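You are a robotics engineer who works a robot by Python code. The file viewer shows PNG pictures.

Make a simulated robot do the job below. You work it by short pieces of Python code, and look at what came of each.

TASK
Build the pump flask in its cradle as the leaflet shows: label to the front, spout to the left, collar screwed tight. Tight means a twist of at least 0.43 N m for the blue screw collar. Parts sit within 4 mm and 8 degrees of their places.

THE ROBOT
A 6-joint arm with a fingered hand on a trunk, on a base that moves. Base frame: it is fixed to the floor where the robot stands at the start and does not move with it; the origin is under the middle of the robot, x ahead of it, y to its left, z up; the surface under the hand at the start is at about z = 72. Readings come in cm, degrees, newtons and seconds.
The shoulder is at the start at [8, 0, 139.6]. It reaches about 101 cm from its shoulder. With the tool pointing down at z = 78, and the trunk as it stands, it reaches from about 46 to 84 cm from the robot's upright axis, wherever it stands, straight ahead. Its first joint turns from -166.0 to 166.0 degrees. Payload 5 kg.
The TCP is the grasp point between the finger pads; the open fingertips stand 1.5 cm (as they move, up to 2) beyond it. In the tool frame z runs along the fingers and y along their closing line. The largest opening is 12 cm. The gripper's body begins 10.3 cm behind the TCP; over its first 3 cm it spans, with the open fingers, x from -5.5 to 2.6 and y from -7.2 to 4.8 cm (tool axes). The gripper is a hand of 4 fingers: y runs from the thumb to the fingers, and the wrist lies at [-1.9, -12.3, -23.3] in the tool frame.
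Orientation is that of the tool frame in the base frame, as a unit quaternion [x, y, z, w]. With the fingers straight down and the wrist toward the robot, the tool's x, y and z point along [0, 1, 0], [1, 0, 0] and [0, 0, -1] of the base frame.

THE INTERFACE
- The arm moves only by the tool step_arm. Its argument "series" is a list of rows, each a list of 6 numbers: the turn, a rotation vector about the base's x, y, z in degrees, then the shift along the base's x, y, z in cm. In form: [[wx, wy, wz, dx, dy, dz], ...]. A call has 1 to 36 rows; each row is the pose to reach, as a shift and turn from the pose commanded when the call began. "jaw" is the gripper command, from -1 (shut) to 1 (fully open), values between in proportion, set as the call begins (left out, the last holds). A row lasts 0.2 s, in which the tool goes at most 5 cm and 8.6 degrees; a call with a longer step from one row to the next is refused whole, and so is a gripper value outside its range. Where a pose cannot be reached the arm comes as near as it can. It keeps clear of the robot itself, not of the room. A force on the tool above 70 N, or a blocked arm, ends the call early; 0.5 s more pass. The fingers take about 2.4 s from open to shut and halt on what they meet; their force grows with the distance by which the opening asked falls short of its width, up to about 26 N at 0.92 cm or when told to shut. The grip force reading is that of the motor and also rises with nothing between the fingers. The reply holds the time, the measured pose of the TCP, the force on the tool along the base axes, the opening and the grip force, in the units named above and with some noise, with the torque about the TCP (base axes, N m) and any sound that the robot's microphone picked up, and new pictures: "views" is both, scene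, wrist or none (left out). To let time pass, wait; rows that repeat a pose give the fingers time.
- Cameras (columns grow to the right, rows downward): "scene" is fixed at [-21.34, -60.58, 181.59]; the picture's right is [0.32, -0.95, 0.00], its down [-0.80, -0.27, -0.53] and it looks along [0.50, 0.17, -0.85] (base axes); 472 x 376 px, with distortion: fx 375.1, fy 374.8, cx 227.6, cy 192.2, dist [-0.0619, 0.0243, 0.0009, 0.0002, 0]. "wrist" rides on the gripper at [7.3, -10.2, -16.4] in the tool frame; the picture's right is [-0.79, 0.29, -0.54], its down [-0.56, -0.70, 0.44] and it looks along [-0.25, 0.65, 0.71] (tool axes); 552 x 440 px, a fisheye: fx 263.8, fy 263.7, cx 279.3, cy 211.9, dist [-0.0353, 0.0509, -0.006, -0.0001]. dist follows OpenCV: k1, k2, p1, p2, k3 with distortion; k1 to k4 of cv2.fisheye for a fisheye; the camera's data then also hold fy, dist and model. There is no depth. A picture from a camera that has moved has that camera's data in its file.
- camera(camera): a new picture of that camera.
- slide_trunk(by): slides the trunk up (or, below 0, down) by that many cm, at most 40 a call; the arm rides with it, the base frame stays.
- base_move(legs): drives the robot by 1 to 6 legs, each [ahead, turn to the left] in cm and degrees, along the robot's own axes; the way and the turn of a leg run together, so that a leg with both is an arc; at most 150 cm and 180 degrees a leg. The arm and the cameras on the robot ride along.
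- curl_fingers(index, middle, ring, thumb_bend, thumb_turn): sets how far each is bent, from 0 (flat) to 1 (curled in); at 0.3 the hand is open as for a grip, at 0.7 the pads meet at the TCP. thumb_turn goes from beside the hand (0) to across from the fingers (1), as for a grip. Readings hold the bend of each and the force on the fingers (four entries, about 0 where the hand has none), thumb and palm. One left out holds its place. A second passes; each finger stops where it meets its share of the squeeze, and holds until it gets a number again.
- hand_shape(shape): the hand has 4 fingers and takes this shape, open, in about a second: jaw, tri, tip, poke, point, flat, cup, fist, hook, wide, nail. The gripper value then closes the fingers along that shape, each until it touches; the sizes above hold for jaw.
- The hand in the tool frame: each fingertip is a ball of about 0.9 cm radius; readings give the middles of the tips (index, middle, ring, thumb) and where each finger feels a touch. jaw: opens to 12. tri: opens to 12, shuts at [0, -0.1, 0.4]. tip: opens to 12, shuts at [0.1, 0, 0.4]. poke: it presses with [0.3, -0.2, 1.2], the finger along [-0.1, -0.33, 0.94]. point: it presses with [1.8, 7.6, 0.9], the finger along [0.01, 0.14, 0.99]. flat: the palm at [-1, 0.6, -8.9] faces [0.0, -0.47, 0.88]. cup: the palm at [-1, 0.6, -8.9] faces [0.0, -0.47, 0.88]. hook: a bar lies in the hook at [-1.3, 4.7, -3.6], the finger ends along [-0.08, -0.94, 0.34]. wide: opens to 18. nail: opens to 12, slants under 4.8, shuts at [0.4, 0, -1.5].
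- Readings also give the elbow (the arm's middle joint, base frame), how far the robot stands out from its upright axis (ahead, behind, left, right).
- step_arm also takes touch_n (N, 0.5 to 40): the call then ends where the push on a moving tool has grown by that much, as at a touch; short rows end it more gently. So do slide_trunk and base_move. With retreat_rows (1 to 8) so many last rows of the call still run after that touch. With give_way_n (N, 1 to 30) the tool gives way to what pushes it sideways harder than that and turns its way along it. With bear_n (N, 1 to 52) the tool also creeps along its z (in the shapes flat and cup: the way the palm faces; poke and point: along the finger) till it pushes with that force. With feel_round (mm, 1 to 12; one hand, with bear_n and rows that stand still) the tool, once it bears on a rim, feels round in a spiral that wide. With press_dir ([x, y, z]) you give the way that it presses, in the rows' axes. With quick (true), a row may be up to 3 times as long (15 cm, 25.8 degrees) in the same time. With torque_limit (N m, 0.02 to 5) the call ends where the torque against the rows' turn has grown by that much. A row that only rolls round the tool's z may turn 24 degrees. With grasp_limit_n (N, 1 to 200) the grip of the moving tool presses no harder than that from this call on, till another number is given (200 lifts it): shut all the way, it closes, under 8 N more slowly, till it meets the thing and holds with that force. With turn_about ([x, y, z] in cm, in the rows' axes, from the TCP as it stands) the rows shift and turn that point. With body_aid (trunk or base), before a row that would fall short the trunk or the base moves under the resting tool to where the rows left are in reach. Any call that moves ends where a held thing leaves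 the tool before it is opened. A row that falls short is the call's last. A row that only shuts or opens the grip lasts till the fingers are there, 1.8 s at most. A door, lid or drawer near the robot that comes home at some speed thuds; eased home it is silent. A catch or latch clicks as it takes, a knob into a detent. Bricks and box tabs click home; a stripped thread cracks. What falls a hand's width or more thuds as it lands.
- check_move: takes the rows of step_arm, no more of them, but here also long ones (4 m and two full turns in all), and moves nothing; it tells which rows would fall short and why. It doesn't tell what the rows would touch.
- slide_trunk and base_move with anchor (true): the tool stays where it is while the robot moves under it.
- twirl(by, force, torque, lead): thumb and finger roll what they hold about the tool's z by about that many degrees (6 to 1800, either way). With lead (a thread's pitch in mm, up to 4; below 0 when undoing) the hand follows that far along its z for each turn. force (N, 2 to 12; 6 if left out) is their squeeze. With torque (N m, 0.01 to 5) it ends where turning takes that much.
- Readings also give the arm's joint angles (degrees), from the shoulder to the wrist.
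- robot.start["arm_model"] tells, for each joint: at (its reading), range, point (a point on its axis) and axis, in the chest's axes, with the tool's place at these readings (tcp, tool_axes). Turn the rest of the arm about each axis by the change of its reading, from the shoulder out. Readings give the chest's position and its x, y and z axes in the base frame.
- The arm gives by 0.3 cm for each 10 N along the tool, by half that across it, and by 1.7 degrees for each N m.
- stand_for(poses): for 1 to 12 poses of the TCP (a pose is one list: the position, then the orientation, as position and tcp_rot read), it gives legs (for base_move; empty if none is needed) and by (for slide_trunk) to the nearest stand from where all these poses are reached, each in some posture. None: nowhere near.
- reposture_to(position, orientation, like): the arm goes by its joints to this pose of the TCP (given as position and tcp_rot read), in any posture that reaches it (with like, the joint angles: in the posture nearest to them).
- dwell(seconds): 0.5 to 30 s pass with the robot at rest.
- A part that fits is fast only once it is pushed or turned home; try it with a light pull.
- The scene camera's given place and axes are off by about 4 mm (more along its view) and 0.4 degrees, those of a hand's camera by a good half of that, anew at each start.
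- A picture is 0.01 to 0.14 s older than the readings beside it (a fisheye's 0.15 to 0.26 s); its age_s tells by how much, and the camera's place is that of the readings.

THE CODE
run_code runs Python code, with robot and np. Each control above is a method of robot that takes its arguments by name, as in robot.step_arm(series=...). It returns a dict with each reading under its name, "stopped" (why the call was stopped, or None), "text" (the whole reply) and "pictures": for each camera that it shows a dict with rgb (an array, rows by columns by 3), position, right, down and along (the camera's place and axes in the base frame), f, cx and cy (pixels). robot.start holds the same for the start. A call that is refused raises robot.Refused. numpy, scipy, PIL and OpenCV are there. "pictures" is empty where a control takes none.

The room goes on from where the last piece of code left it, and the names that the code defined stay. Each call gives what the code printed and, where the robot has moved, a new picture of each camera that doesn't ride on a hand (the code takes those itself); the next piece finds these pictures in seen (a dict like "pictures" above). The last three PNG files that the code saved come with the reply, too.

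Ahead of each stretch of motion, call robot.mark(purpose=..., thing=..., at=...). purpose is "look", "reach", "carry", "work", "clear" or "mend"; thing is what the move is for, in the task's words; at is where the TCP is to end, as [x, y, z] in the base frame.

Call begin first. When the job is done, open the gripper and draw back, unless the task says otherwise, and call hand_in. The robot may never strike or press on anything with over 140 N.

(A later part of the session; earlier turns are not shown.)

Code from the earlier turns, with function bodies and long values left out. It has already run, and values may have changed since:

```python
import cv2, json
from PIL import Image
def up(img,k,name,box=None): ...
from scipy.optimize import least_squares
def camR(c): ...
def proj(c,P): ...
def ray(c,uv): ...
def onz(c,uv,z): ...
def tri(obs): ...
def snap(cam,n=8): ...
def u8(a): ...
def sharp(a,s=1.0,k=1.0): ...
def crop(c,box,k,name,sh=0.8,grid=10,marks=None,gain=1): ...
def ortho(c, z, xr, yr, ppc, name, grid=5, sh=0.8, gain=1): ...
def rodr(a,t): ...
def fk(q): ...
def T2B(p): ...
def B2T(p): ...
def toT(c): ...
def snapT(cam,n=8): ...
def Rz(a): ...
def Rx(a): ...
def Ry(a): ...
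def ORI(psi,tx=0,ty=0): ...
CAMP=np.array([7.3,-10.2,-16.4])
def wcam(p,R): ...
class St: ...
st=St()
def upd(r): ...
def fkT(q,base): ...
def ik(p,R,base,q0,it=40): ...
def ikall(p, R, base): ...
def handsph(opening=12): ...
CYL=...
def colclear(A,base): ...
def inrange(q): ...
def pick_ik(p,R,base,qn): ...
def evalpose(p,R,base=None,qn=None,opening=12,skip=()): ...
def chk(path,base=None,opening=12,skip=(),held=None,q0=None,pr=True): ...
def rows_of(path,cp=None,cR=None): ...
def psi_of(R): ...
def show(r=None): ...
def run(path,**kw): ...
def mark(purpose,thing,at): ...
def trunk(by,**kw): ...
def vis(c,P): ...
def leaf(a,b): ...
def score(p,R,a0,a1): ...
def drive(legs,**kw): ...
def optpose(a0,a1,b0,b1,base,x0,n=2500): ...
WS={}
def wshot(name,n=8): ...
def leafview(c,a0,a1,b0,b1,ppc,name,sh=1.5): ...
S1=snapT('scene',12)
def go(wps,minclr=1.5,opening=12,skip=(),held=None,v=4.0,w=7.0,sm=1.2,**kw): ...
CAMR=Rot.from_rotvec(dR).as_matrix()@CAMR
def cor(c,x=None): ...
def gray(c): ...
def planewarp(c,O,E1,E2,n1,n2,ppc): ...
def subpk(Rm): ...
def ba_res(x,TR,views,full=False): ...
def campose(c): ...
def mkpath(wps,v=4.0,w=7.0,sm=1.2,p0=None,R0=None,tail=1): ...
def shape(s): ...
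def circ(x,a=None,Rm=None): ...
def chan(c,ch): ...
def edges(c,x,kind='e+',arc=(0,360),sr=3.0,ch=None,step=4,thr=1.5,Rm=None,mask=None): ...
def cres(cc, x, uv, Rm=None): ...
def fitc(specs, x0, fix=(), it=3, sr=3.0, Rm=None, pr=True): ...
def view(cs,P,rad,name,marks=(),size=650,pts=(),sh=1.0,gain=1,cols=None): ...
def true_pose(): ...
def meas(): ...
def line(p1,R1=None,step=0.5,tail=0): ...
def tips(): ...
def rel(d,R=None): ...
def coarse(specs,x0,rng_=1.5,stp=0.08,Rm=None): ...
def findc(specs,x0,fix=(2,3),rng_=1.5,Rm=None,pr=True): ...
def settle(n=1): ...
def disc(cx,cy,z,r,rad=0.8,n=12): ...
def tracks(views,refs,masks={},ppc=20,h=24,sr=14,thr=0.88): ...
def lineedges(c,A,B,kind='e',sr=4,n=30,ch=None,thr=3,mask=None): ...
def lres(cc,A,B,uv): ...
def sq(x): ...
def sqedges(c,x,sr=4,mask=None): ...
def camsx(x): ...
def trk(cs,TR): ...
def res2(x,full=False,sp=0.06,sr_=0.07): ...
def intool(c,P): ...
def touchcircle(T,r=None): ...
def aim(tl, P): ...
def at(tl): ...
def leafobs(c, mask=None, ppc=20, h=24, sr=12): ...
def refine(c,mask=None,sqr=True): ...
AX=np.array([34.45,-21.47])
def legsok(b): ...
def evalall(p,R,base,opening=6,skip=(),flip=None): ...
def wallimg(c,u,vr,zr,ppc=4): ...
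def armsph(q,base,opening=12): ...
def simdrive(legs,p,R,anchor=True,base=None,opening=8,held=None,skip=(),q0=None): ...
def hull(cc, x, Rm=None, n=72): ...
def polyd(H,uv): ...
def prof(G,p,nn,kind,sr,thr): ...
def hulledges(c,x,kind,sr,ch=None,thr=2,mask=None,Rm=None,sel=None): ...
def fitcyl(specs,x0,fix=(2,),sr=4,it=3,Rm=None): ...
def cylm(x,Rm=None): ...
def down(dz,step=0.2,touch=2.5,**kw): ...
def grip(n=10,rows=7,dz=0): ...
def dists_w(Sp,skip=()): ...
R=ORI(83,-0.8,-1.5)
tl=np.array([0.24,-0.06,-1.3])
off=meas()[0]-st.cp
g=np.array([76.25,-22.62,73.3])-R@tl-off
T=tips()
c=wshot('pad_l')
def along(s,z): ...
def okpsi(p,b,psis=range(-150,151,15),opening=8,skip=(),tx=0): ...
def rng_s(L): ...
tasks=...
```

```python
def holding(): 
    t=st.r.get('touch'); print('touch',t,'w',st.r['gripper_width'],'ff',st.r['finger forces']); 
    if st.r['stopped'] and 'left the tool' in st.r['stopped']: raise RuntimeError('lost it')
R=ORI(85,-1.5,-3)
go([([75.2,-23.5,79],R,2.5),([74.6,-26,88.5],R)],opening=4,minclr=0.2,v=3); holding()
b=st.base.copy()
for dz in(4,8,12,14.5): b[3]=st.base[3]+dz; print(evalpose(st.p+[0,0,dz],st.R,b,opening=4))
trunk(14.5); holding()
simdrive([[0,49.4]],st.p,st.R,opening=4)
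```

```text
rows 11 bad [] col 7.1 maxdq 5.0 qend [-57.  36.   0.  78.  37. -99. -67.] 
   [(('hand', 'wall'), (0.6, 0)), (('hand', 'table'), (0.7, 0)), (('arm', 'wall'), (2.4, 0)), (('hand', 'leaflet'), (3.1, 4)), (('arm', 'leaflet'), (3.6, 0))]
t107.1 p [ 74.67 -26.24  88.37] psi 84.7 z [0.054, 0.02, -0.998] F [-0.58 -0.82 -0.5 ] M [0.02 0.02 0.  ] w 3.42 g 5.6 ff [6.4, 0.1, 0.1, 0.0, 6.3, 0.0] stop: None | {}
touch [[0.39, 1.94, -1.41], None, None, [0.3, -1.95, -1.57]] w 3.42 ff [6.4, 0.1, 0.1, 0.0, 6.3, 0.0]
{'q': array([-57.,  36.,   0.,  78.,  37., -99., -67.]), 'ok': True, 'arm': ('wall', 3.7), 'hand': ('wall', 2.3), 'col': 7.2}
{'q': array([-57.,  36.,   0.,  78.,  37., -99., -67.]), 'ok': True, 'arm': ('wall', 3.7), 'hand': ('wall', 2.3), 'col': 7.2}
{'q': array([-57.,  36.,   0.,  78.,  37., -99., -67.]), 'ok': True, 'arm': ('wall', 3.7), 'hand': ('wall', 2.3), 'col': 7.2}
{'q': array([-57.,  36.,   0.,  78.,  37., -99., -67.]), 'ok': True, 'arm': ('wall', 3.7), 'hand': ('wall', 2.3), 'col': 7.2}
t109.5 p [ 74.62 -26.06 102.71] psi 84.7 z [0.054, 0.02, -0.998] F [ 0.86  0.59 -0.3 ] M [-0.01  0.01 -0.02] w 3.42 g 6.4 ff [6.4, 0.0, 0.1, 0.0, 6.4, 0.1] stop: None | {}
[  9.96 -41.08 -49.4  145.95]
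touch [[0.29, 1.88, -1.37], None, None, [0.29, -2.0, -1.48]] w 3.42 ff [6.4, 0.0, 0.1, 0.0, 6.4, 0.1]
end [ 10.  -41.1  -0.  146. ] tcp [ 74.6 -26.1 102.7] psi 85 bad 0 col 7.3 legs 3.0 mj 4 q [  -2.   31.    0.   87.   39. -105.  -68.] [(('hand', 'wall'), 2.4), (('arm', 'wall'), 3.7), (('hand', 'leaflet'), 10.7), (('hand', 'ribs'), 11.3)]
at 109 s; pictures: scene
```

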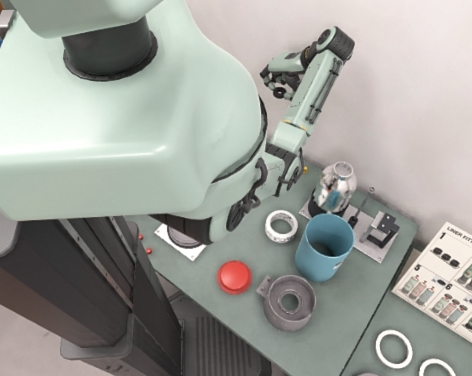

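```python
assert st.p[2]>102 and st.r['gripper_force']>3
b,q,_,_=simdrive([[0,-st.base[2]]],st.p,st.R,opening=4)
simdrive([[-24,0]],st.p,st.R,anchor=False,base=b,q0=q,opening=4)
```

```text
end [ 10.  -41.1  -0.  146. ] tcp [ 74.6 -26.1 102.7] psi 85 bad 0 col 7.3 legs 3.0 mj 4 q [  -2.   31.    0.   87.   39. -105.  -68.] [(('hand', 'wall'), 2.4), (('arm', 'wall'), 3.7), (('hand', 'leaflet'), 10.7), (('hand', 'ribs'), 11.3)]
end [-14.  -41.1  -0.  146. ] tcp [ 50.6 -26.1 102.7] psi 85 bad 0 col 8.1 legs 3.6 mj 0 q [  -2.   31.    0.   87.   39. -105.  -68.] [(('hand', 'leaflet'), 2.4), (('hand', 'ribs'), 4.0), (('hand', 'wall'), 4.2), (('arm', 'wall'), 5.7)]
at 109 s; pictures: none, as the robot has not moved
```

```python
go([([69,-25,103],ORI(55,-1,-1.5))],opening=4,minclr=1.5); holding()
drive([[0,-st.base[2]]],anchor=True); holding()
simdrive([[-24,0]],st.p,st.R,anchor=False,opening=4)
drive([[-24,0]]); holding()
R=ORI(15,-0.8,-1.5); tl=np.array([0.33,-0.05,-1.0])
g=np.r_[AX,78.5]-R@tl
go([([36,-22,92],ORI(22,-0.8,-1.5)),(g,R,3)],opening=4); settle(); holding()
c=wshot('pad_p'); S4=snapT('scene',8); crop(c,(130,130,400,420),4,'a.png',grid=20)
```

```text
rows 9 bad [] col 6.6 maxdq 6.9 qend [-62.  22.   0. 103.  23. -94. -34.] 
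   [(('hand', 'wall'), (2.6, 0)), (('arm', 'wall'), (4.1, 0)), (('hand', 'leaflet'), (4.9, 8)), (('hand', 'ribs'), (7.4, 7)), (('arm', 'leaflet'), (17.9, 0))]
t111.3 p [ 69.05 -24.85 103.25] psi 54.6 z [0.032, -0.003, -0.999] F [-0.25 -0.19 -0.5 ] M [-0.02  0.02  0.01] w 3.42 g 5.8 ff [6.3, 0.0, 0.0, 0.0, 6.3, 0.0] stop: None | {}
touch [[0.27, 1.95, -1.39], None, None, [0.29, -2.0, -1.51]] w 3.42 ff [6.3, 0.0, 0.0, 0.0, 6.3, 0.0]
t119.0 p [ 68.88 -24.72 103.46] psi 55.0 z [0.032, -0.003, -0.999] F [-1.17  0.36 -0.9 ] M [ 0.03  0.02 -0.01] w 3.42 g 6.2 ff [6.3, 0.0, 0.0, 0.1, 6.3, 0.0] stop: None | {}
base [  9.93 -41.11   0.1  145.95]
touch [[0.26, 1.93, -1.41], None, None, [0.28, -2.02, -1.47]] w 3.42 ff [6.3, 0.0, 0.0, 0.1, 6.3, 0.0]
end [-14.1 -41.2   0.1 146. ] tcp [ 44.9 -24.8 103.5] psi 55 bad 0 col 7.3 legs 3.6 mj 0 q [ -7.  18.   0. 111.  27. -99. -37.] [(('hand', 'leaflet'), 3.1), (('hand', 'ribs'), 5.2), (('hand', 'wall'), 8.2), (('arm', 'wall'), 17.0)]
t121.3 p [ 45.39 -24.9  103.36] psi 54.9 z [0.032, -0.005, -0.999] F [-0.19 -0.06 -0.2 ] M [-0.02 -0.02 -0.01] w 3.42 g 5.8 ff [6.2, 0.1, 0.1, 0.1, 6.4, 0.1] stop: None | {}
base [-13.84 -41.12   0.   145.9 ]
touch [[0.36, 1.9, -1.39], None, None, [0.31, -1.9, -1.54]] w 3.42 ff [6.2, 0.1, 0.1, 0.1, 6.4, 0.1]
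rows 15 bad [] col 4.8 maxdq 7.8 qend [-27.  -8.   0.  97. -11. -53.  16.] 
   [(('hand', 'flask'), (1.4, 13)), (('hand', 'table'), (4.1, 13)), (('hand', 'leaflet'), (9.1, 14)), (('hand', 'leafbase'), (9.3, 14)), (('hand', 'head'), (9.8, 13))]
Traceback (most recent call last):
  File "code52", line 8, in <module>
    go([([36,-22,92],ORI(22,-0.8,-1.5)),(g,R,3)],opening=4); settle(); holding()
    ~~^^^^^^^^^^^^^^^^^^^^^^^^^^^^^^^^^^^^^^^^^^^^^^^^^^^^^
  File "code9", line 4, in go
    if e['bad'] or e['worst'][0][1][0]<minclr or e['mj']>35: raise RuntimeError('path check failed')
                                                             ^^^^^^^^^^^^^^^^^^^^^^^^^^^^^^^^^^^^^^^
RuntimeError: path check failed
at 121 s; pictures: scene
```

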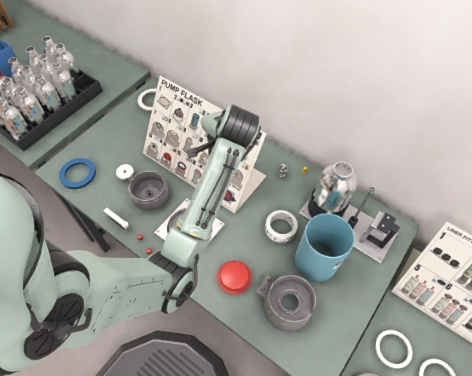

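```python
go([([36,-22,92],ORI(22,-0.8,-1.5)),(g,R,3)],opening=4,minclr=1); settle(); holding()
c=wshot('pad_p'); S4=snapT('scene',8); crop(c,(150,150,380,400),5,'a.png',grid=20,gain=1.15)
c=refine(c)
xa,E=findc([(c,'r+',(30,230))],[AX[0],AX[1],74.6,6.04],rng_=0.5)
```

```text
rows 15 bad [] col 4.8 maxdq 7.8 qend [-27.  -8.   0.  97. -11. -53.  16.] 
   [(('hand', 'flask'), (1.4, 13)), (('hand', 'table'), (4.1, 13)), (('hand', 'leaflet'), (9.1, 14)), (('hand', 'leafbase'), (9.3, 14)), (('hand', 'head'), (9.8, 13))]
t124.4 p [ 34.64 -22.05  77.48] psi 14.9 z [0.021, -0.02, -1.0] F [-0.16  0.16  0.1 ] M [-0.01 -0.03 -0.01] w 3.42 g 6.4 ff [5.9, 0.1, 0.0, 0.1, 5.9, 0.1] stop: None | {}
touch [[0.26, 1.87, -1.37], None, None, [0.33, -2.0, -1.5]] w 3.42 ff [5.7, 0.0, 0.0, 0.1, 5.9, 0.1]
refine n 81 [15, 7, 30, 30] shift [ 0.04  0.05 -0.1 ] rot [ 0.01 -0.19  0.04] rms 0.61
circle [34.486, -21.477, 74.6, 6.04] [(50, 0.13)]
at 125 s; pictures: scene, a.png
```

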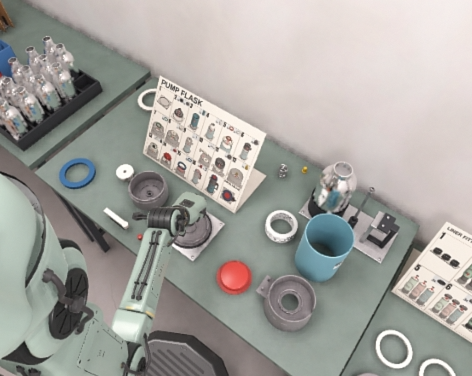

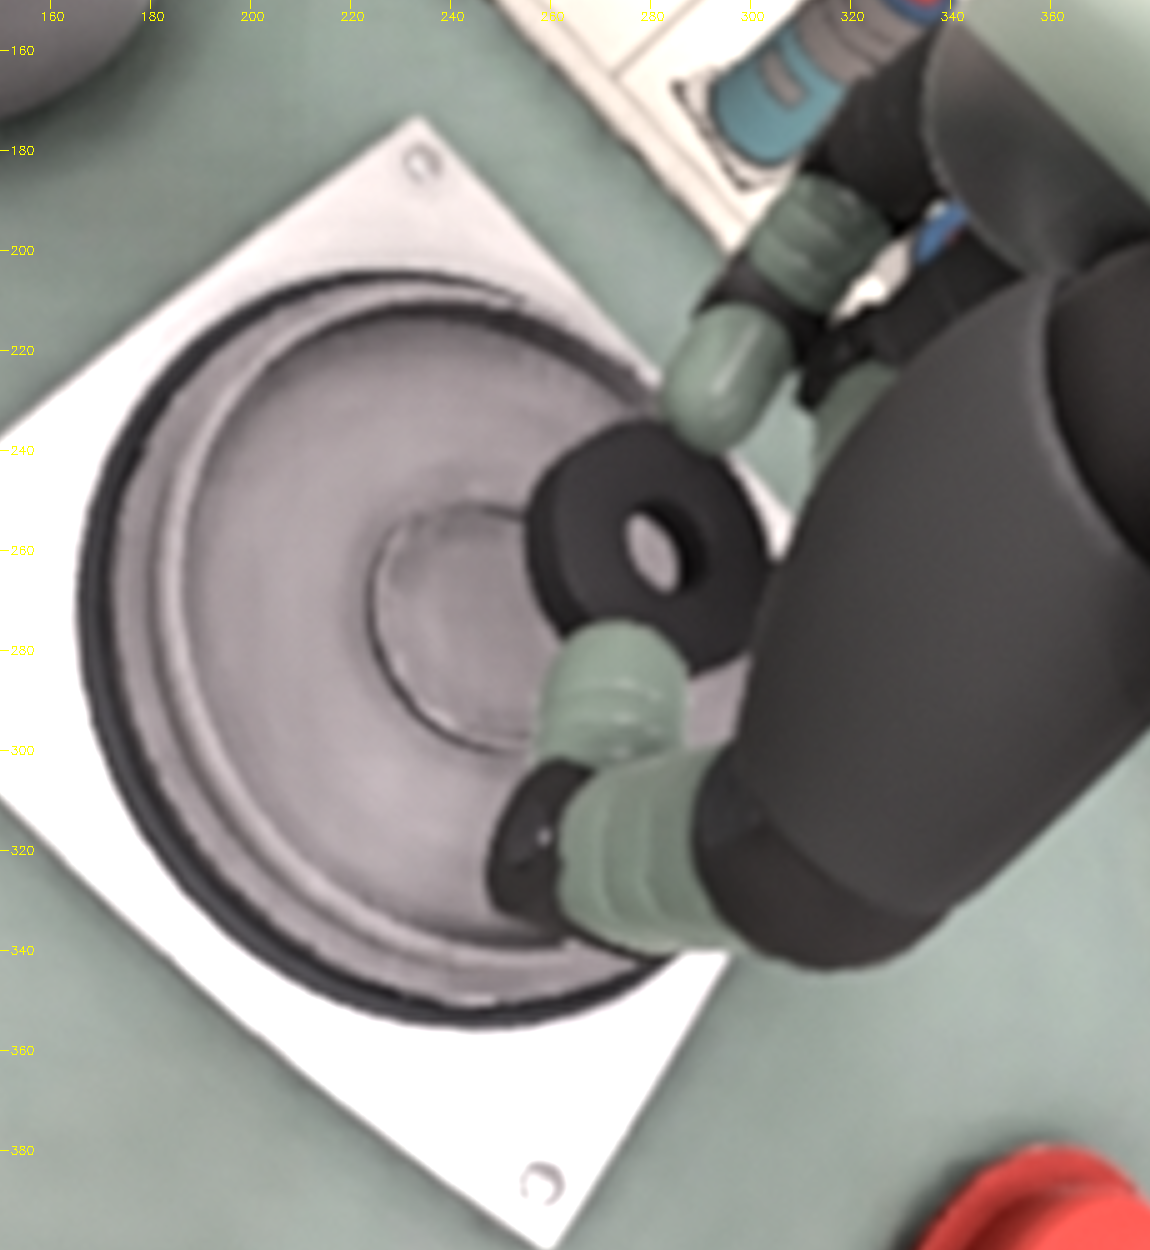

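```python
xi,E=fitc([(WS['plate_h'],'r+',(0,360)),(WS['plate_t'],'r+',(0,250)),(WS['w0'],'r+',(0,360))],[50.75,26.9,73.3,2.3],sr=3)
xi2,E=fitc([(WS['plate_h'],'r+',(0,360)),(WS['plate_t'],'r+',(0,250)),(WS['w0'],'r+',(0,360))],[50.756,26.906,73.3,2.3],fix=(0,1),sr=3)
def toolcam(c):
    # the same picture with the camera given in the tool frame
    d=dict(c); d['position']=CAMP.copy(); d['right'],d['down'],d['along']=CAMR; return d
ct=toolcam(WS['pad_p'])
def tiltR(a,b): return Rx(a)@Ry(b)
def fitcyl_t(c,x0,kind,opts={},pri=None,sr=4,h=None,r=None,it=3):
    # x=[x,y,z of the middle, tilt a, tilt b] in the frame of c
    x=np.array(x0,float)
    def mk(x):
        Rm=tiltR(x[3],x[4]); c0=x[:3]-Rm[:,2]*h/2; return [c0[0],c0[1],c0[2],c0[2]+h,r],Rm
    for k in range(it):
        y,Rm=mk(x); uv=hulledges(c,y,kind,sr if k==0 else max(1.5,sr/2),Rm=Rm,**opts)
        def f(x):
            y,Rm=mk(x); d=polyd(hull(cor(c),y,Rm),uv)/0.3; return np.r_[np.sign(d)*np.sqrt(np.log1p(d*d)),pri(x) if pri else []]
        x=least_squares(f,x).x
    y,Rm=mk(x); print('held',x.round(2),len(uv),np.median(abs(polyd(hull(cor(c),y,Rm),uv))).round(2)); return x,y,Rm,uv
mk_=np.zeros((440,552),np.uint8); cv2.circle(mk_,(272,290),18,1,-1); cv2.circle(mk_,(293,230),15,1,-1); mk_[:,301:]=1
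for h in(0.8,0.9,1.0):
    xh,y,Rm,uv=fitcyl_t(ct,[0.25,-0.05,-1.05,0,0],'e+',dict(mask=mk_),h=h,r=2.03,pri=lambda x:[(x[1]+0.06)/0.05,(x[2]+1.0)/0.15])
view([ct],xh[:3],3.5,'a.png',marks=cylm(y,Rm),pts=[(ct,uv)],size=800,gain=1.8)
```

```text
circle [50.738, 26.887, 73.399, 2.293] [(88, 0.37), (63, 0.26), (89, 0.14)]
circle [50.756, 26.906, 73.384, 2.293] [(88, 0.38), (63, 0.14), (89, 0.25)]
held [ 0.18  0.04 -0.79  0.66  1.26] 49 0.12
held [ 0.16  0.06 -0.76  2.12  2.31] 50 0.12
held [ 0.16  0.05 -0.76  4.06  2.89] 49 0.12
at 125 s; pictures: a.png
```

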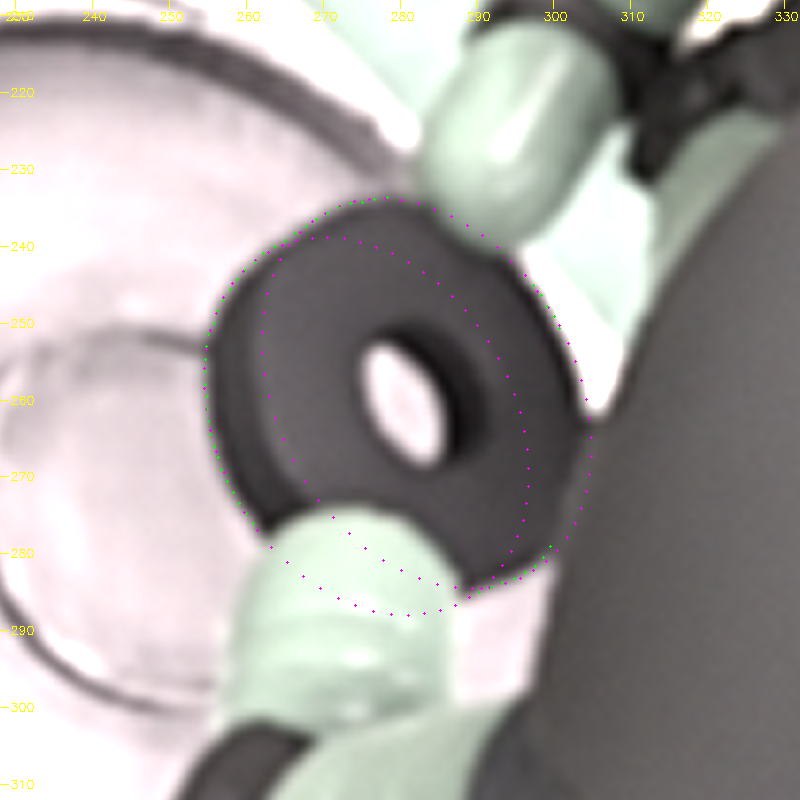

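```python
def reldelta(c,tl,P):
    p,R=campose(c); return np.asarray(P,float)-(p+R@np.asarray(tl,float))
c=WS['pad_p']; xa,E=findc([(c,'r+',(30,230))],[AX[0],AX[1],74.6,6.04],rng_=0.5); fitc([(c,'r+',(30,230))],xa,fix=(3,),sr=2)
tl=[0.2,0.0,-0.4]
d=reldelta(c,tl,[xa[0],xa[1],74.6]); print(d)
run(mkpath([rel(d)],v=1.5,sm=0.8,tail=3))
c=wshot('pad_p2'); xa,E=findc([(c,'r+',(30,230))],[AX[0],AX[1],74.6,6.04],rng_=0.5); d=reldelta(c,tl,[xa[0],xa[1],74.6]); print(d)
```

```text
circle [34.431, -21.471, 74.6, 6.04] [(50, 0.13)]
circle [34.393, -21.47, 74.727, 6.04] [(50, 0.11)]
[-0.16  0.33 -3.28]
t126.6 p [ 34.56 -21.6   74.27] psi 14.9 z [0.019, -0.019, -1.0] F [-0.03  0.1   0.1 ] M [-0.04 -0.01 -0.01] w 3.42 g 6.1 ff [5.8, 0.1, 0.1, 0.1, 5.7, 0.0] stop: None | {}
circle [34.51, -21.335, 74.6, 6.04] [(45, 0.14)]
[-0.05 -0.03 -0.05]
at 127 s; pictures: scene
```

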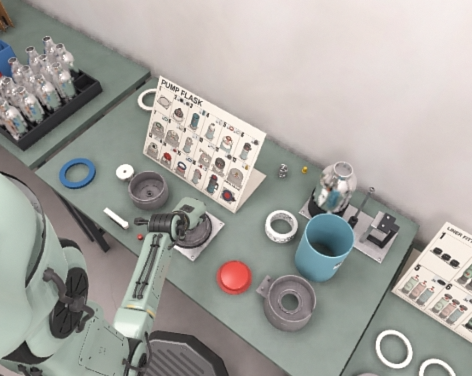

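```python
p0=st.cp+[d[0],d[1],0]
run([(p0-[0,0,0.15*i],st.cR) for i in range(1,10)],touch_n=2.5); holding(); print('pad bottom',at(tl)); tips()
c=wshot('pad_set'); crop(c,(220,200,340,320),7,'a.png',gain=1.5)
```

```text
t128.4 p [ 34.56 -21.66  73.68] psi 14.9 z [0.022, -0.019, -1.0] F [ 0.76 -0.39  0.5 ] M [ 0.01 -0.03 -0.01] w 3.45 g 6.0 ff [7.3, 0.0, 0.0, 0.0, 6.4, 0.1] stop: stopped in row 7: the force on the tool changed by as much as was asked; the commanded pose now lies on the row's line, as far along as the tool got | {}
touch [[0.3, 1.99, -1.17], None, None, [0.28, -2.16, -1.45]] w 3.45 ff [7.3, 0.0, 0.0, 0.0, 6.4, 0.1]
pad bottom [ 34.46 -21.44  74.09]
tips tool [[0.28, 2.61, -1.54], [-1.14, -0.21, -6.84], [-3.31, -0.5, -7.78], [0.34, -2.79, -1.53]]
tips world [[36.94, -20.67, 75.27], [34.46, -22.67, 80.56], [34.72, -24.82, 81.54], [31.7, -22.0, 75.17]]
at 128 s; pictures: scene, a.png
```

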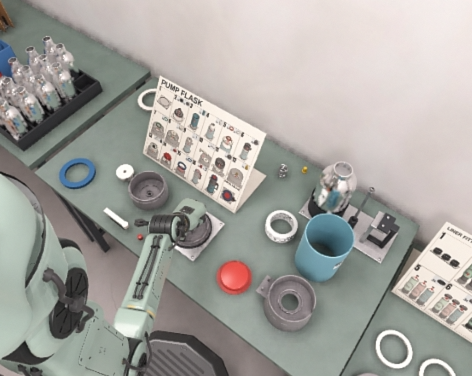

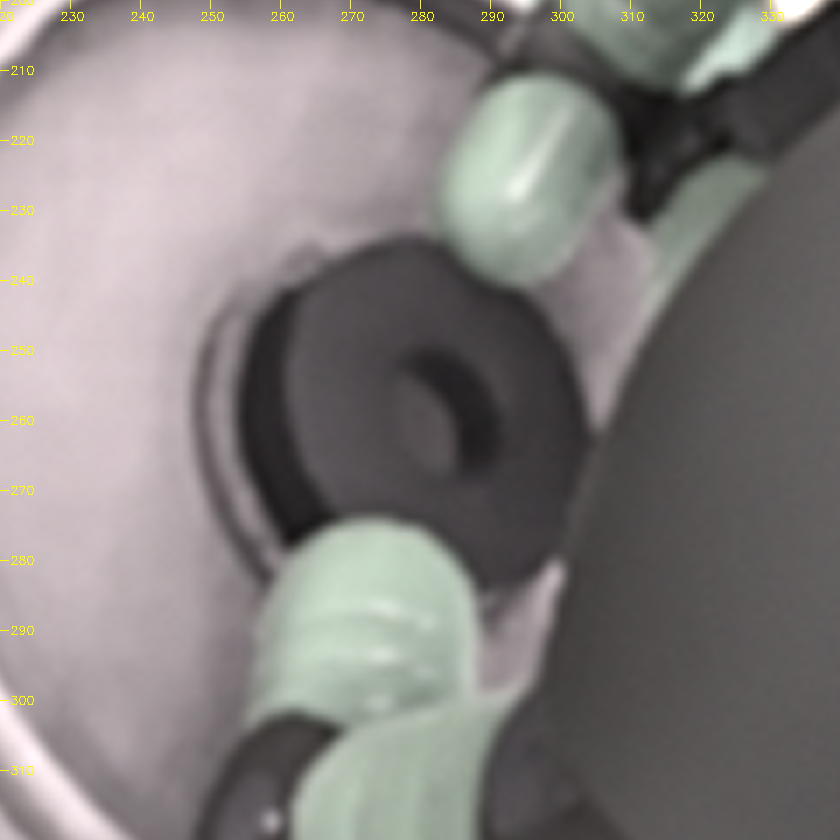

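```python
mark('clear','black pad',st.cp+[0,0,6])
st.cp=st.p.copy()
run([rel([0,0,0.03])]*2,jaw=-0.15)
run(mkpath([rel([0,0,6])],v=2.5,tail=3))
c=wshot('pad_done'); crop(c,(170,190,330,360),6,'a.png',gain=1.2)
xa,E=findc([(c,'r+',(0,270))],[AX[0],AX[1],74.6,6.04],rng_=0.5)
x1,E=fitcyl([(c,'e+',dict(sel=lambda p,n:n[1]<0.2 or n[0]<-0.3))],[xa[0],xa[1],73.9,74.6,2.03],fix=(2,3,4),sr=4)
```

```text
t130.0 p [ 34.58 -21.65  73.65] psi 14.9 z [0.019, -0.019, -1.0] F [-0.51 -0.69  0.  ] M [ 0.01  0.03 -0.02] w 5.14 g 0.1 ff [0.0, 0.1, 0.1, 0.0, 0.1, 0.1] stop: None | {}
t131.9 p [ 34.44 -21.66  79.55] psi 14.9 z [0.019, -0.019, -1.0] F [0.57 0.5  0.8 ] M [-0.01 -0.    0.02] w 5.18 g 0.1 ff [0.0, 0.0, 0.0, 0.0, 0.1, 0.0] stop: None | {}
circle [34.445, -21.428, 74.6, 6.04] [(55, 0.24)]
cyl [34.517, -21.362, 73.9, 74.6, 2.03] [(64, 0.24)]
at 132 s; pictures: scene, a.png
```

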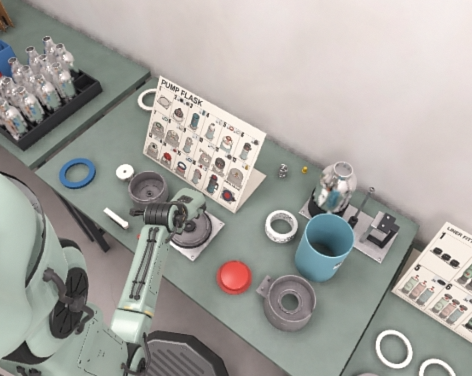

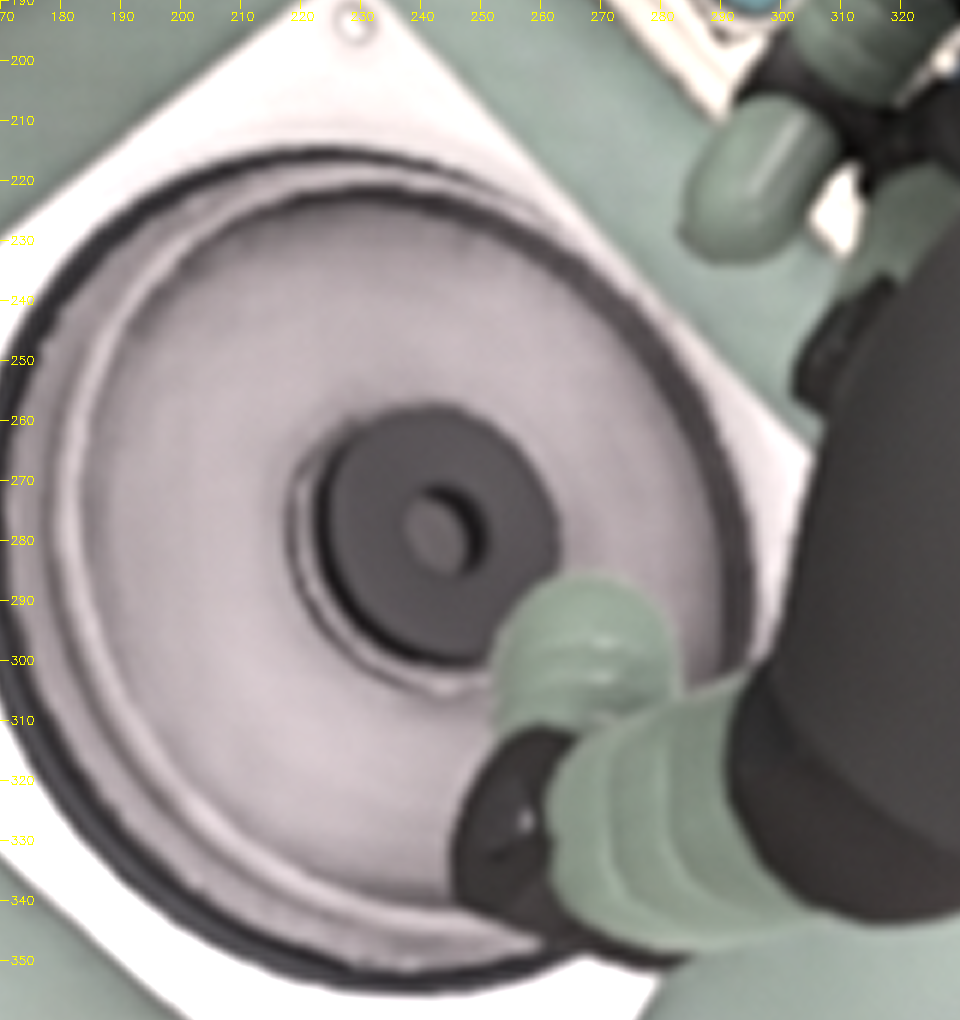

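```python
TE=dict(ch=[-1,0.3,0.7])
xj,E=fitcyl([(S1,'e-',TE)],[49.9,-59.6,72,90,6.6],sr=4)
xr,E2_=fitc([(S1,'r+',(0,360))],[xj[0],xj[1],xj[3],6.45],fix=(2,),sr=3)
def unwrap(c,x,az,zr,name=None,k=5,kz=None,Rm=None,gain=1):
    kz=kz or k*180/np.pi/x[-1]
    a,z=np.meshgrid(np.radians(np.arange(az[0],az[1],1/k)),np.arange(zr[1],zr[0],-1/kz))
    P=np.stack([x[0]+x[-1]*np.cos(a),x[1]+x[-1]*np.sin(a),z],-1); uv=proj(cor(c),P).astype(np.float32)
    o=u8(cv2.remap(sharp(c['rgb'],1,1)*gain,uv[...,0],uv[...,1],cv2.INTER_CUBIC)).copy()
    for t in range(int(np.ceil(az[0]/10)*10),int(az[1]),10):
        q=int((t-az[0])*k); cv2.line(o,(q,0),(q,10),(255,255,0),1); cv2.putText(o,str(t),(q-12,24),0,0.45,(255,255,0),1)
    for t in range(int(np.ceil(zr[0])),int(zr[1])+1):
        q=int((zr[1]-t)*kz); cv2.line(o,(0,q),(10,q),(255,255,0),1); cv2.putText(o,str(t),(12,q+4),0,0.45,(255,255,0),1)
    if name: Image.fromarray(o).save(name)
    return o
unwrap(S1,xj,(170,290),(72,91),'a.png',k=5)
view([S1],[xj[0],xj[1],81],10,'b.png',marks=cylm(xj),pts=E,size=900)
```

```text
cyl [49.524, -59.821, 72.0, 90.971, 6.594] [(99, 0.13)]
circle [49.466, -59.829, 90.971, 6.456] [(90, 0.12)]
at 132 s; pictures: a.png, b.png
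```

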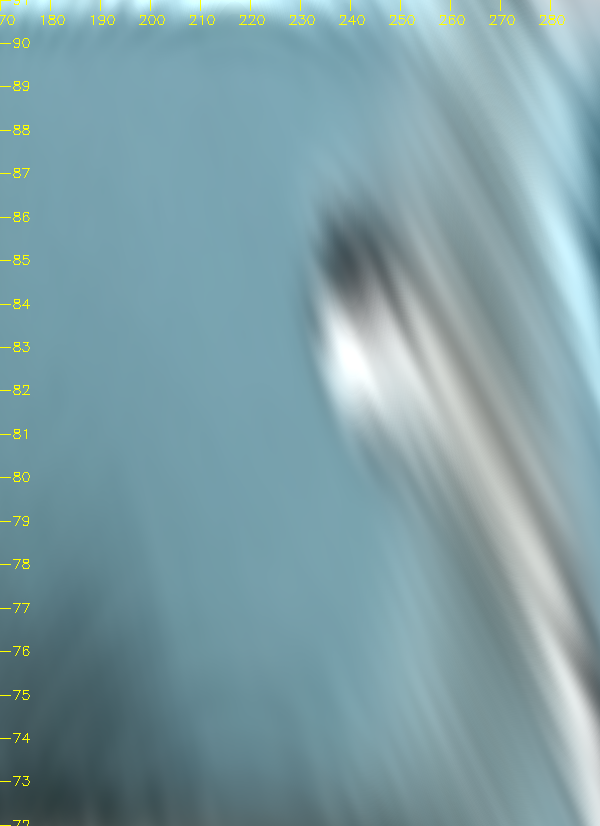

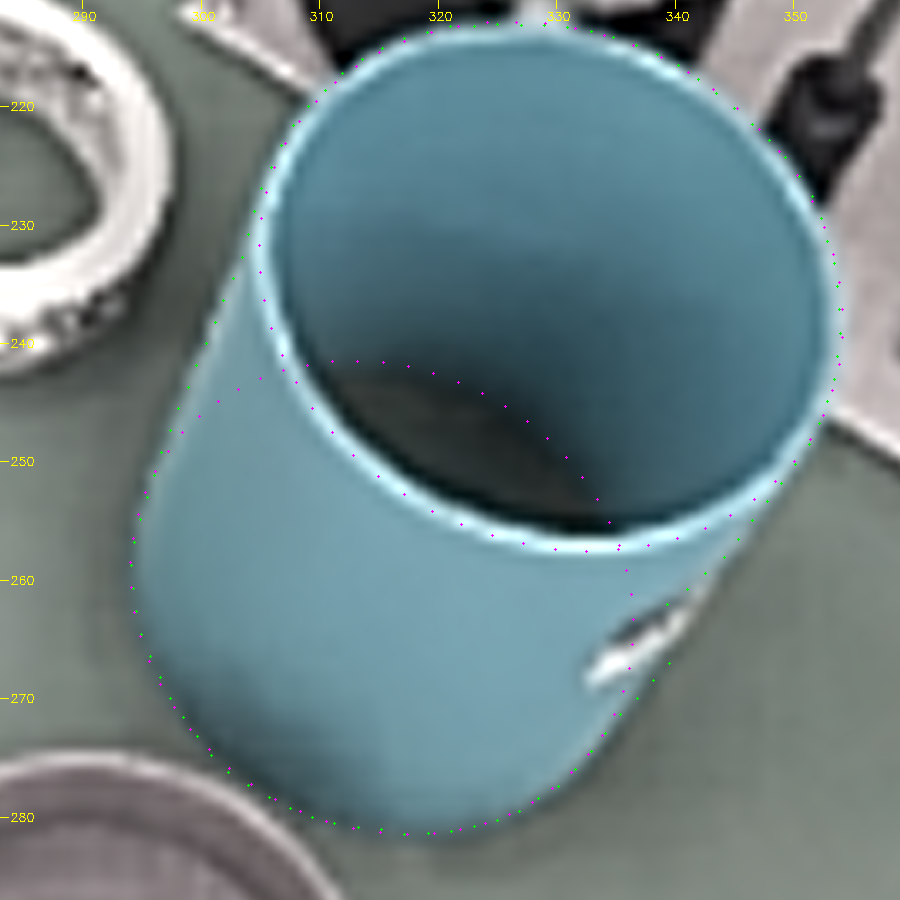

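```python
CYL['jacket']=[49.5,-59.8,6.6,91]
R=ORI(62,-2); g=np.array([49.5,-59.8,95.5])-R@np.array([-0.5,0,0])
for z in(89.8,93): print([e for e in evalall(np.array([49.7,-59.5,z]),R,st.base,14)],[e for e in evalall(np.array([34.5,-21,z+2]),ORI(-28,-2),st.base,14)])
mark('reach','jacket',g-[0,0,5.7])
shape('wide')
go([([36,-28,92],ORI(25,-1)),([46,-52,98],ORI(52,-2)),(g,R)],opening=16,jaw=0.72); settle()
c=wshot('jk_h'); crop(c,(0,0,552,440),2.4,'a.png',grid=20)
```

```text
[{'q': array([ 31.,  33.,   0.,  62.,  39., -96., -90.]), 'arm': 18.1, 'ak': 'jacket', 'hand': -0.1, 'hk': 'jacket', 'col': 7.9, 'jm': 19}, {'q': array([  31.,   33.,    0.,   62., -141.,   96.,   90.]), 'arm': 18.1, 'ak': 'jacket', 'hand': -0.1, 'hk': 'jacket', 'col': 7.9, 'jm': 19}] [{'q': array([-42.,   0.,   0., 112., -36., -95.,  61.]), 'arm': 30.0, 'ak': 'table', 'hand': 13.3, 'hk': 'leaflet', 'col': 6.0, 'jm': 20}, {'q': array([ -42.,    0.,    0.,  112.,  144.,   95., -119.]), 'arm': 30.0, 'ak': 'table', 'hand': 13.3, 'hk': 'leaflet', 'col': 6.0, 'jm': 20}]
[{'q': array([  31.,   33.,    0.,   67.,   40., -100.,  -86.]), 'arm': 20.3, 'ak': 'jacket', 'hand': 0.8, 'hk': 'jacket', 'col': 7.9, 'jm': 15}, {'q': array([  31.,   33.,    0.,   67., -140.,  100.,   94.]), 'arm': 20.3, 'ak': 'jacket', 'hand': 0.8, 'hk': 'jacket', 'col': 7.9, 'jm': 15}] [{'q': array([ -42.,    2.,    0.,  116.,  -37., -100.,   57.]), 'arm': 30.2, 'ak': 'table', 'hand': 14.9, 'hk': 'leaflet', 'col': 6.1, 'jm': 15}, {'q': array([ -42.,    2.,    0.,  116.,  143.,  100., -123.]), 'arm': 30.2, 'ak': 'table', 'hand': 14.9, 'hk': 'leaflet', 'col': 6.1, 'jm': 15}]
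t132.8 p [ 34.47 -21.65  79.56] psi 14.9 z [0.019, -0.019, -1.0] F [ 0.79 -0.16 -0.1 ] M [-0.02 -0.02  0.04] w 17.22 g 0.0 ff [0.0, 0.1, 0.0, 0.0, 0.1, 0.0] stop: None | {}
[[0.72, 9.8, -1.89], [-1.36, 9.25, -1.57], [-3.59, 9.49, -1.98], [-0.09, -9.87, -1.57]] [0.15, 0.2, 0.16, 0.0, 1.0]
rows 17 bad [] col 4.2 maxdq 8.8 qend [  32.   32.    0.   72.   40. -103.  -83.] 
   [(('hand', 'jacket'), (3.6, 14)), (('hand', 'flask'), (4.4, 0)), (('hand', 'liner'), (5.0, 16)), (('hand', 'leaflet'), (5.4, 0)), (('hand', 'leafbase'), (6.2, 0))]
t136.7 p [ 48.97 -59.47  95.41] psi 62.0 z [0.021, 0.03, -0.999] F [-1.11 -0.15  0.5 ] M [ 0.03 -0.01 -0.01] w 15.39 g 0.1 ff [0.0, 0.1, 0.0, 0.0, 0.0, 0.0] stop: None | {}
at 137 s; pictures: scene, a.png
```

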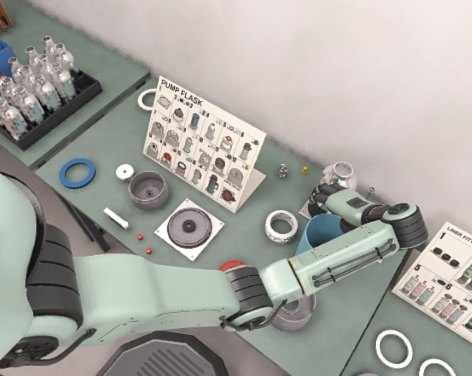

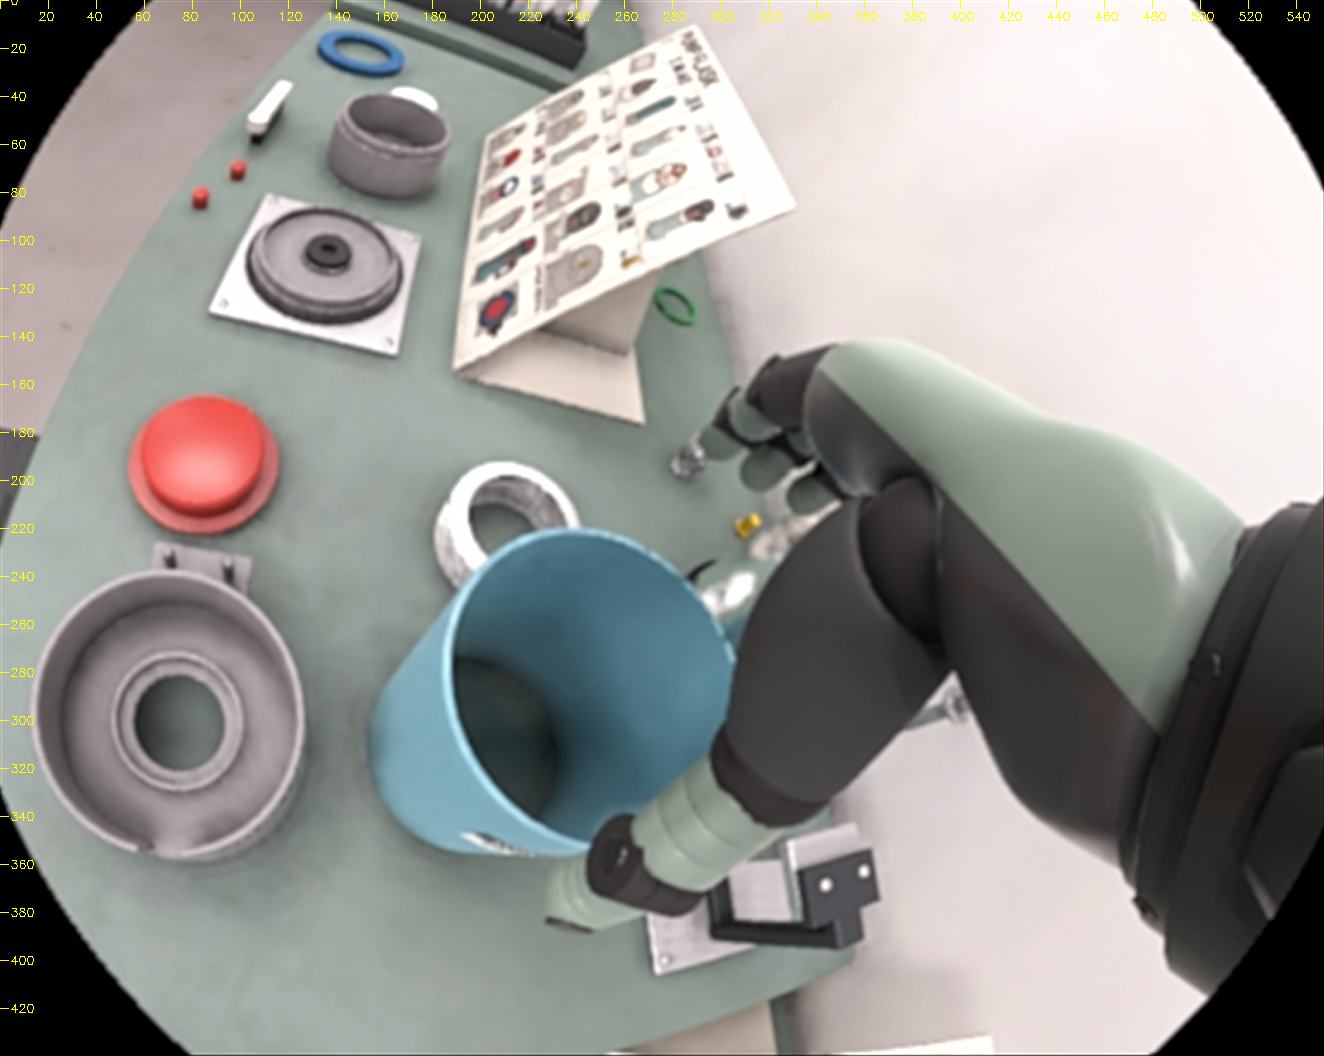

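```python
c=WS['jk_h']
xr,E=findc([(c,'r+',(20,240))],[49.5,-59.8,91,6.45],rng_=0.8); xr2,E=fitc([(c,'r+',(20,240))],xr,fix=(3,),sr=2); xr3,_=fitc([(c,'r+',(20,240)),(S1,'r+',(0,360))],xr,sr=2)
xb,Eb=fitc([(c,'e-',(155,255),TE)],[xr[0],xr[1],72,6.6],fix=(2,3),sr=3)
unwrap(c,[xr2[0],xr2[1],6.6],(180,270),(76,90),'a.png',k=7)
R=ORI(62,-2); p,Rm=campose(c)
d=reldelta(c,[-0.5,-0.05,-1.1],xr2[:3]); print(d)
run(mkpath([rel([d[0],d[1],d[2]+3]),rel(d)],v=2,sm=0.8))
grip(16,rows=8); print(touchcircle(st.r['touch']))
c=wshot('jk_c'); crop(c,(130,130,400,420),3,'b.png',grid=20)
```

```text
circle [49.233, -59.895, 91.0, 6.45] [(54, 0.24)]
circle [49.259, -59.843, 90.875, 6.45] [(53, 0.13)]
circle [49.33, -59.891, 90.964, 6.514] [(54, 0.32), (90, 0.26)]
circle [49.245, -59.903, 72.0, 6.6] [(25, 0.05)]
[ 0.   -0.04 -5.55]
t138.8 p [ 48.97 -59.65  89.64] psi 61.8 z [0.017, 0.031, -0.999] F [0.13 0.25 0.2 ] M [ 0.03 -0.    0.02] w 15.39 g 0.0 ff [0.1, 0.1, 0.0, 0.1, 0.0, 0.0] stop: None | {}
t141.5 p [ 49.02 -59.81  90.09] psi 61.7 z [0.02, 0.022, -1.0] F [-2.29 -2.32  6.5 ] M [-0.08  0.16 -0.04] w 12.26 g 16.3 ff [19.3, 6.0, 1.7, 0.0, 30.4, 0.1] stop: None | {}
tips tool [[0.8, 7.3, 0.13], [-1.39, 7.03, 0.49], [-3.61, 6.32, 0.12], [0.09, -7.46, -0.02]]
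tips world [[51.72, -52.96, 90.1], [53.53, -54.23, 89.75], [55.14, -55.92, 90.12], [45.35, -66.3, 89.83]]
touch [[0.84, 6.17, -0.61], [-1.37, 6.37, 0.49], [-3.27, 5.79, 0.13], [0.07, -6.58, -0.99]] meanF [-0.34, 0.04, 2.79]
[-0.65 -0.13  6.49]
at 142 s; pictures: scene, a.png, b.png
```

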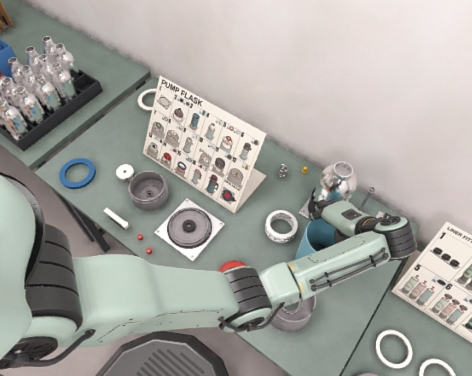

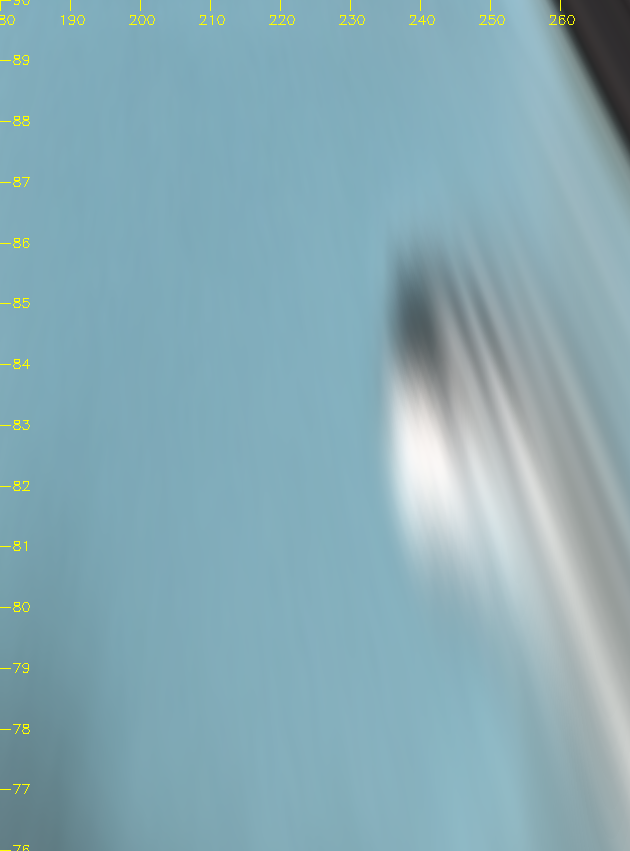

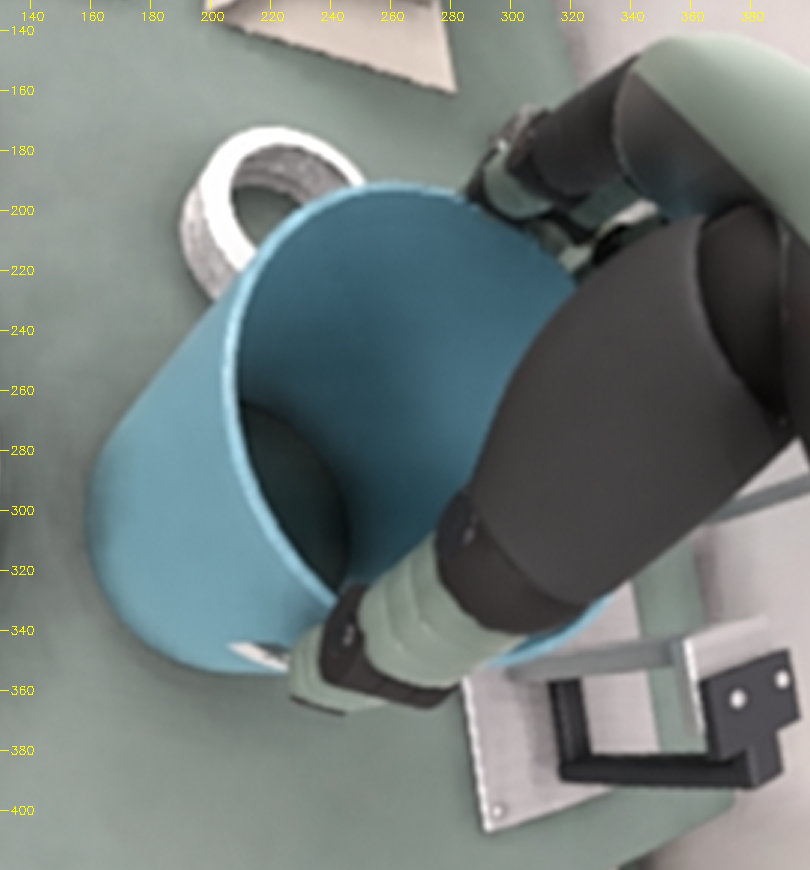

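```python
mark('carry','jacket',[34.5,-21.5,91.5])
run([rel([0,0,z]) for z in(0.3,0.7,1.2,1.8,2.4,3,3.3,3.4,3.4,3.4)]); tips(); holding()
c=wshot('jk_l'); crop(c,(130,130,400,420),3,'b.png',grid=20)
def jacket_in_hand(c,x0=None,pr=True):
    ct=toolcam(c); x=np.array([-0.6,-0.1,-0.9,2,0.]) if x0 is None else np.array(x0,float)
    for k in range(3):
        Rm=tiltR(x[3],x[4]); top=np.r_[x[:3],6.48]; bot=np.r_[x[:3]+Rm[:,2]*18.95,6.6]
        e1=edges(ct,top,'r+',(-75,85),sr=5 if k==0 else 2,Rm=Rm,step=3); e2=edges(ct,bot,'e-',(-105,-8),sr=7 if k==0 else 2.5,Rm=Rm,step=3,ch=[-1,0.3,0.7])
        def f(x):
            Rm=tiltR(x[3],x[4]); return np.r_[cres(cor(ct),np.r_[x[:3],6.48],e1,Rm),cres(cor(ct),np.r_[x[:3]+Rm[:,2]*18.95,6.6],e2,Rm)]
        s_=least_squares(f,x,loss='cauchy',f_scale=0.3); x=s_.x
    Rm=tiltR(x[3],x[4]); p,R=campose(c)
    if pr: print('jacket top(tool)',x.round(2),'bottom(tool)',(x[:3]+Rm[:,2]*18.95).round(2),'axis world',(R@Rm[:,2]).round(4).tolist(),len(e1),len(e2),np.median(abs(s_.fun)).round(2))
    return x,Rm,ct,[(ct,e1),(ct,e2)]
x0_,_,_,_=jacket_in_hand(WS['jk_c']); xj_,Rm,ct,E=jacket_in_hand(c)
view([ct],xj_[:3]+[0,0,4],10,'a.png',pts=E,marks=[circ(np.r_[xj_[:3],6.48],None,Rm),circ(np.r_[xj_[:3]+Rm[:,2]*18.95,6.6],None,Rm)],size=900)
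```

```text
t143.6 p [ 49.12 -59.54  93.25] psi 61.7 z [0.021, 0.03, -0.999] F [-0.38  0.51 -2.2 ] M [0.02 0.01 0.  ] w 11.47 g 16.0 ff [15.5, 8.0, 3.6, 0.0, 27.5, 0.0] stop: None | {}
tips tool [[0.8, 7.3, 0.13], [-1.35, 7.13, 0.45], [-3.5, 6.52, 0.06], [-0.01, -7.43, -0.01]]
tips world [[51.82, -52.72, 93.35], [53.64, -53.88, 93.03], [55.24, -55.44, 93.4], [45.58, -66.08, 92.95]]
touch [[0.82, 6.43, -0.69], [-1.29, 6.38, 0.34], [-3.24, 5.94, -0.04], [0.03, -6.47, -0.92]] w 11.47 ff [15.5, 8.0, 3.6, 0.0, 27.5, 0.0]
jacket top(tool) [-0.47  0.01 -0.8   1.91  0.49] bottom(tool) [-0.3  -0.63 18.14] axis world [-0.0032, -0.0027, -1.0] 51 33 0.13
jacket top(tool) [-0.51  0.07 -0.75  1.18  1.24] bottom(tool) [-0.1  -0.32 18.19] axis world [-0.0082, 0.022, -0.9997] 54 33 0.12
at 144 s; pictures: scene, b.png, a.png
```

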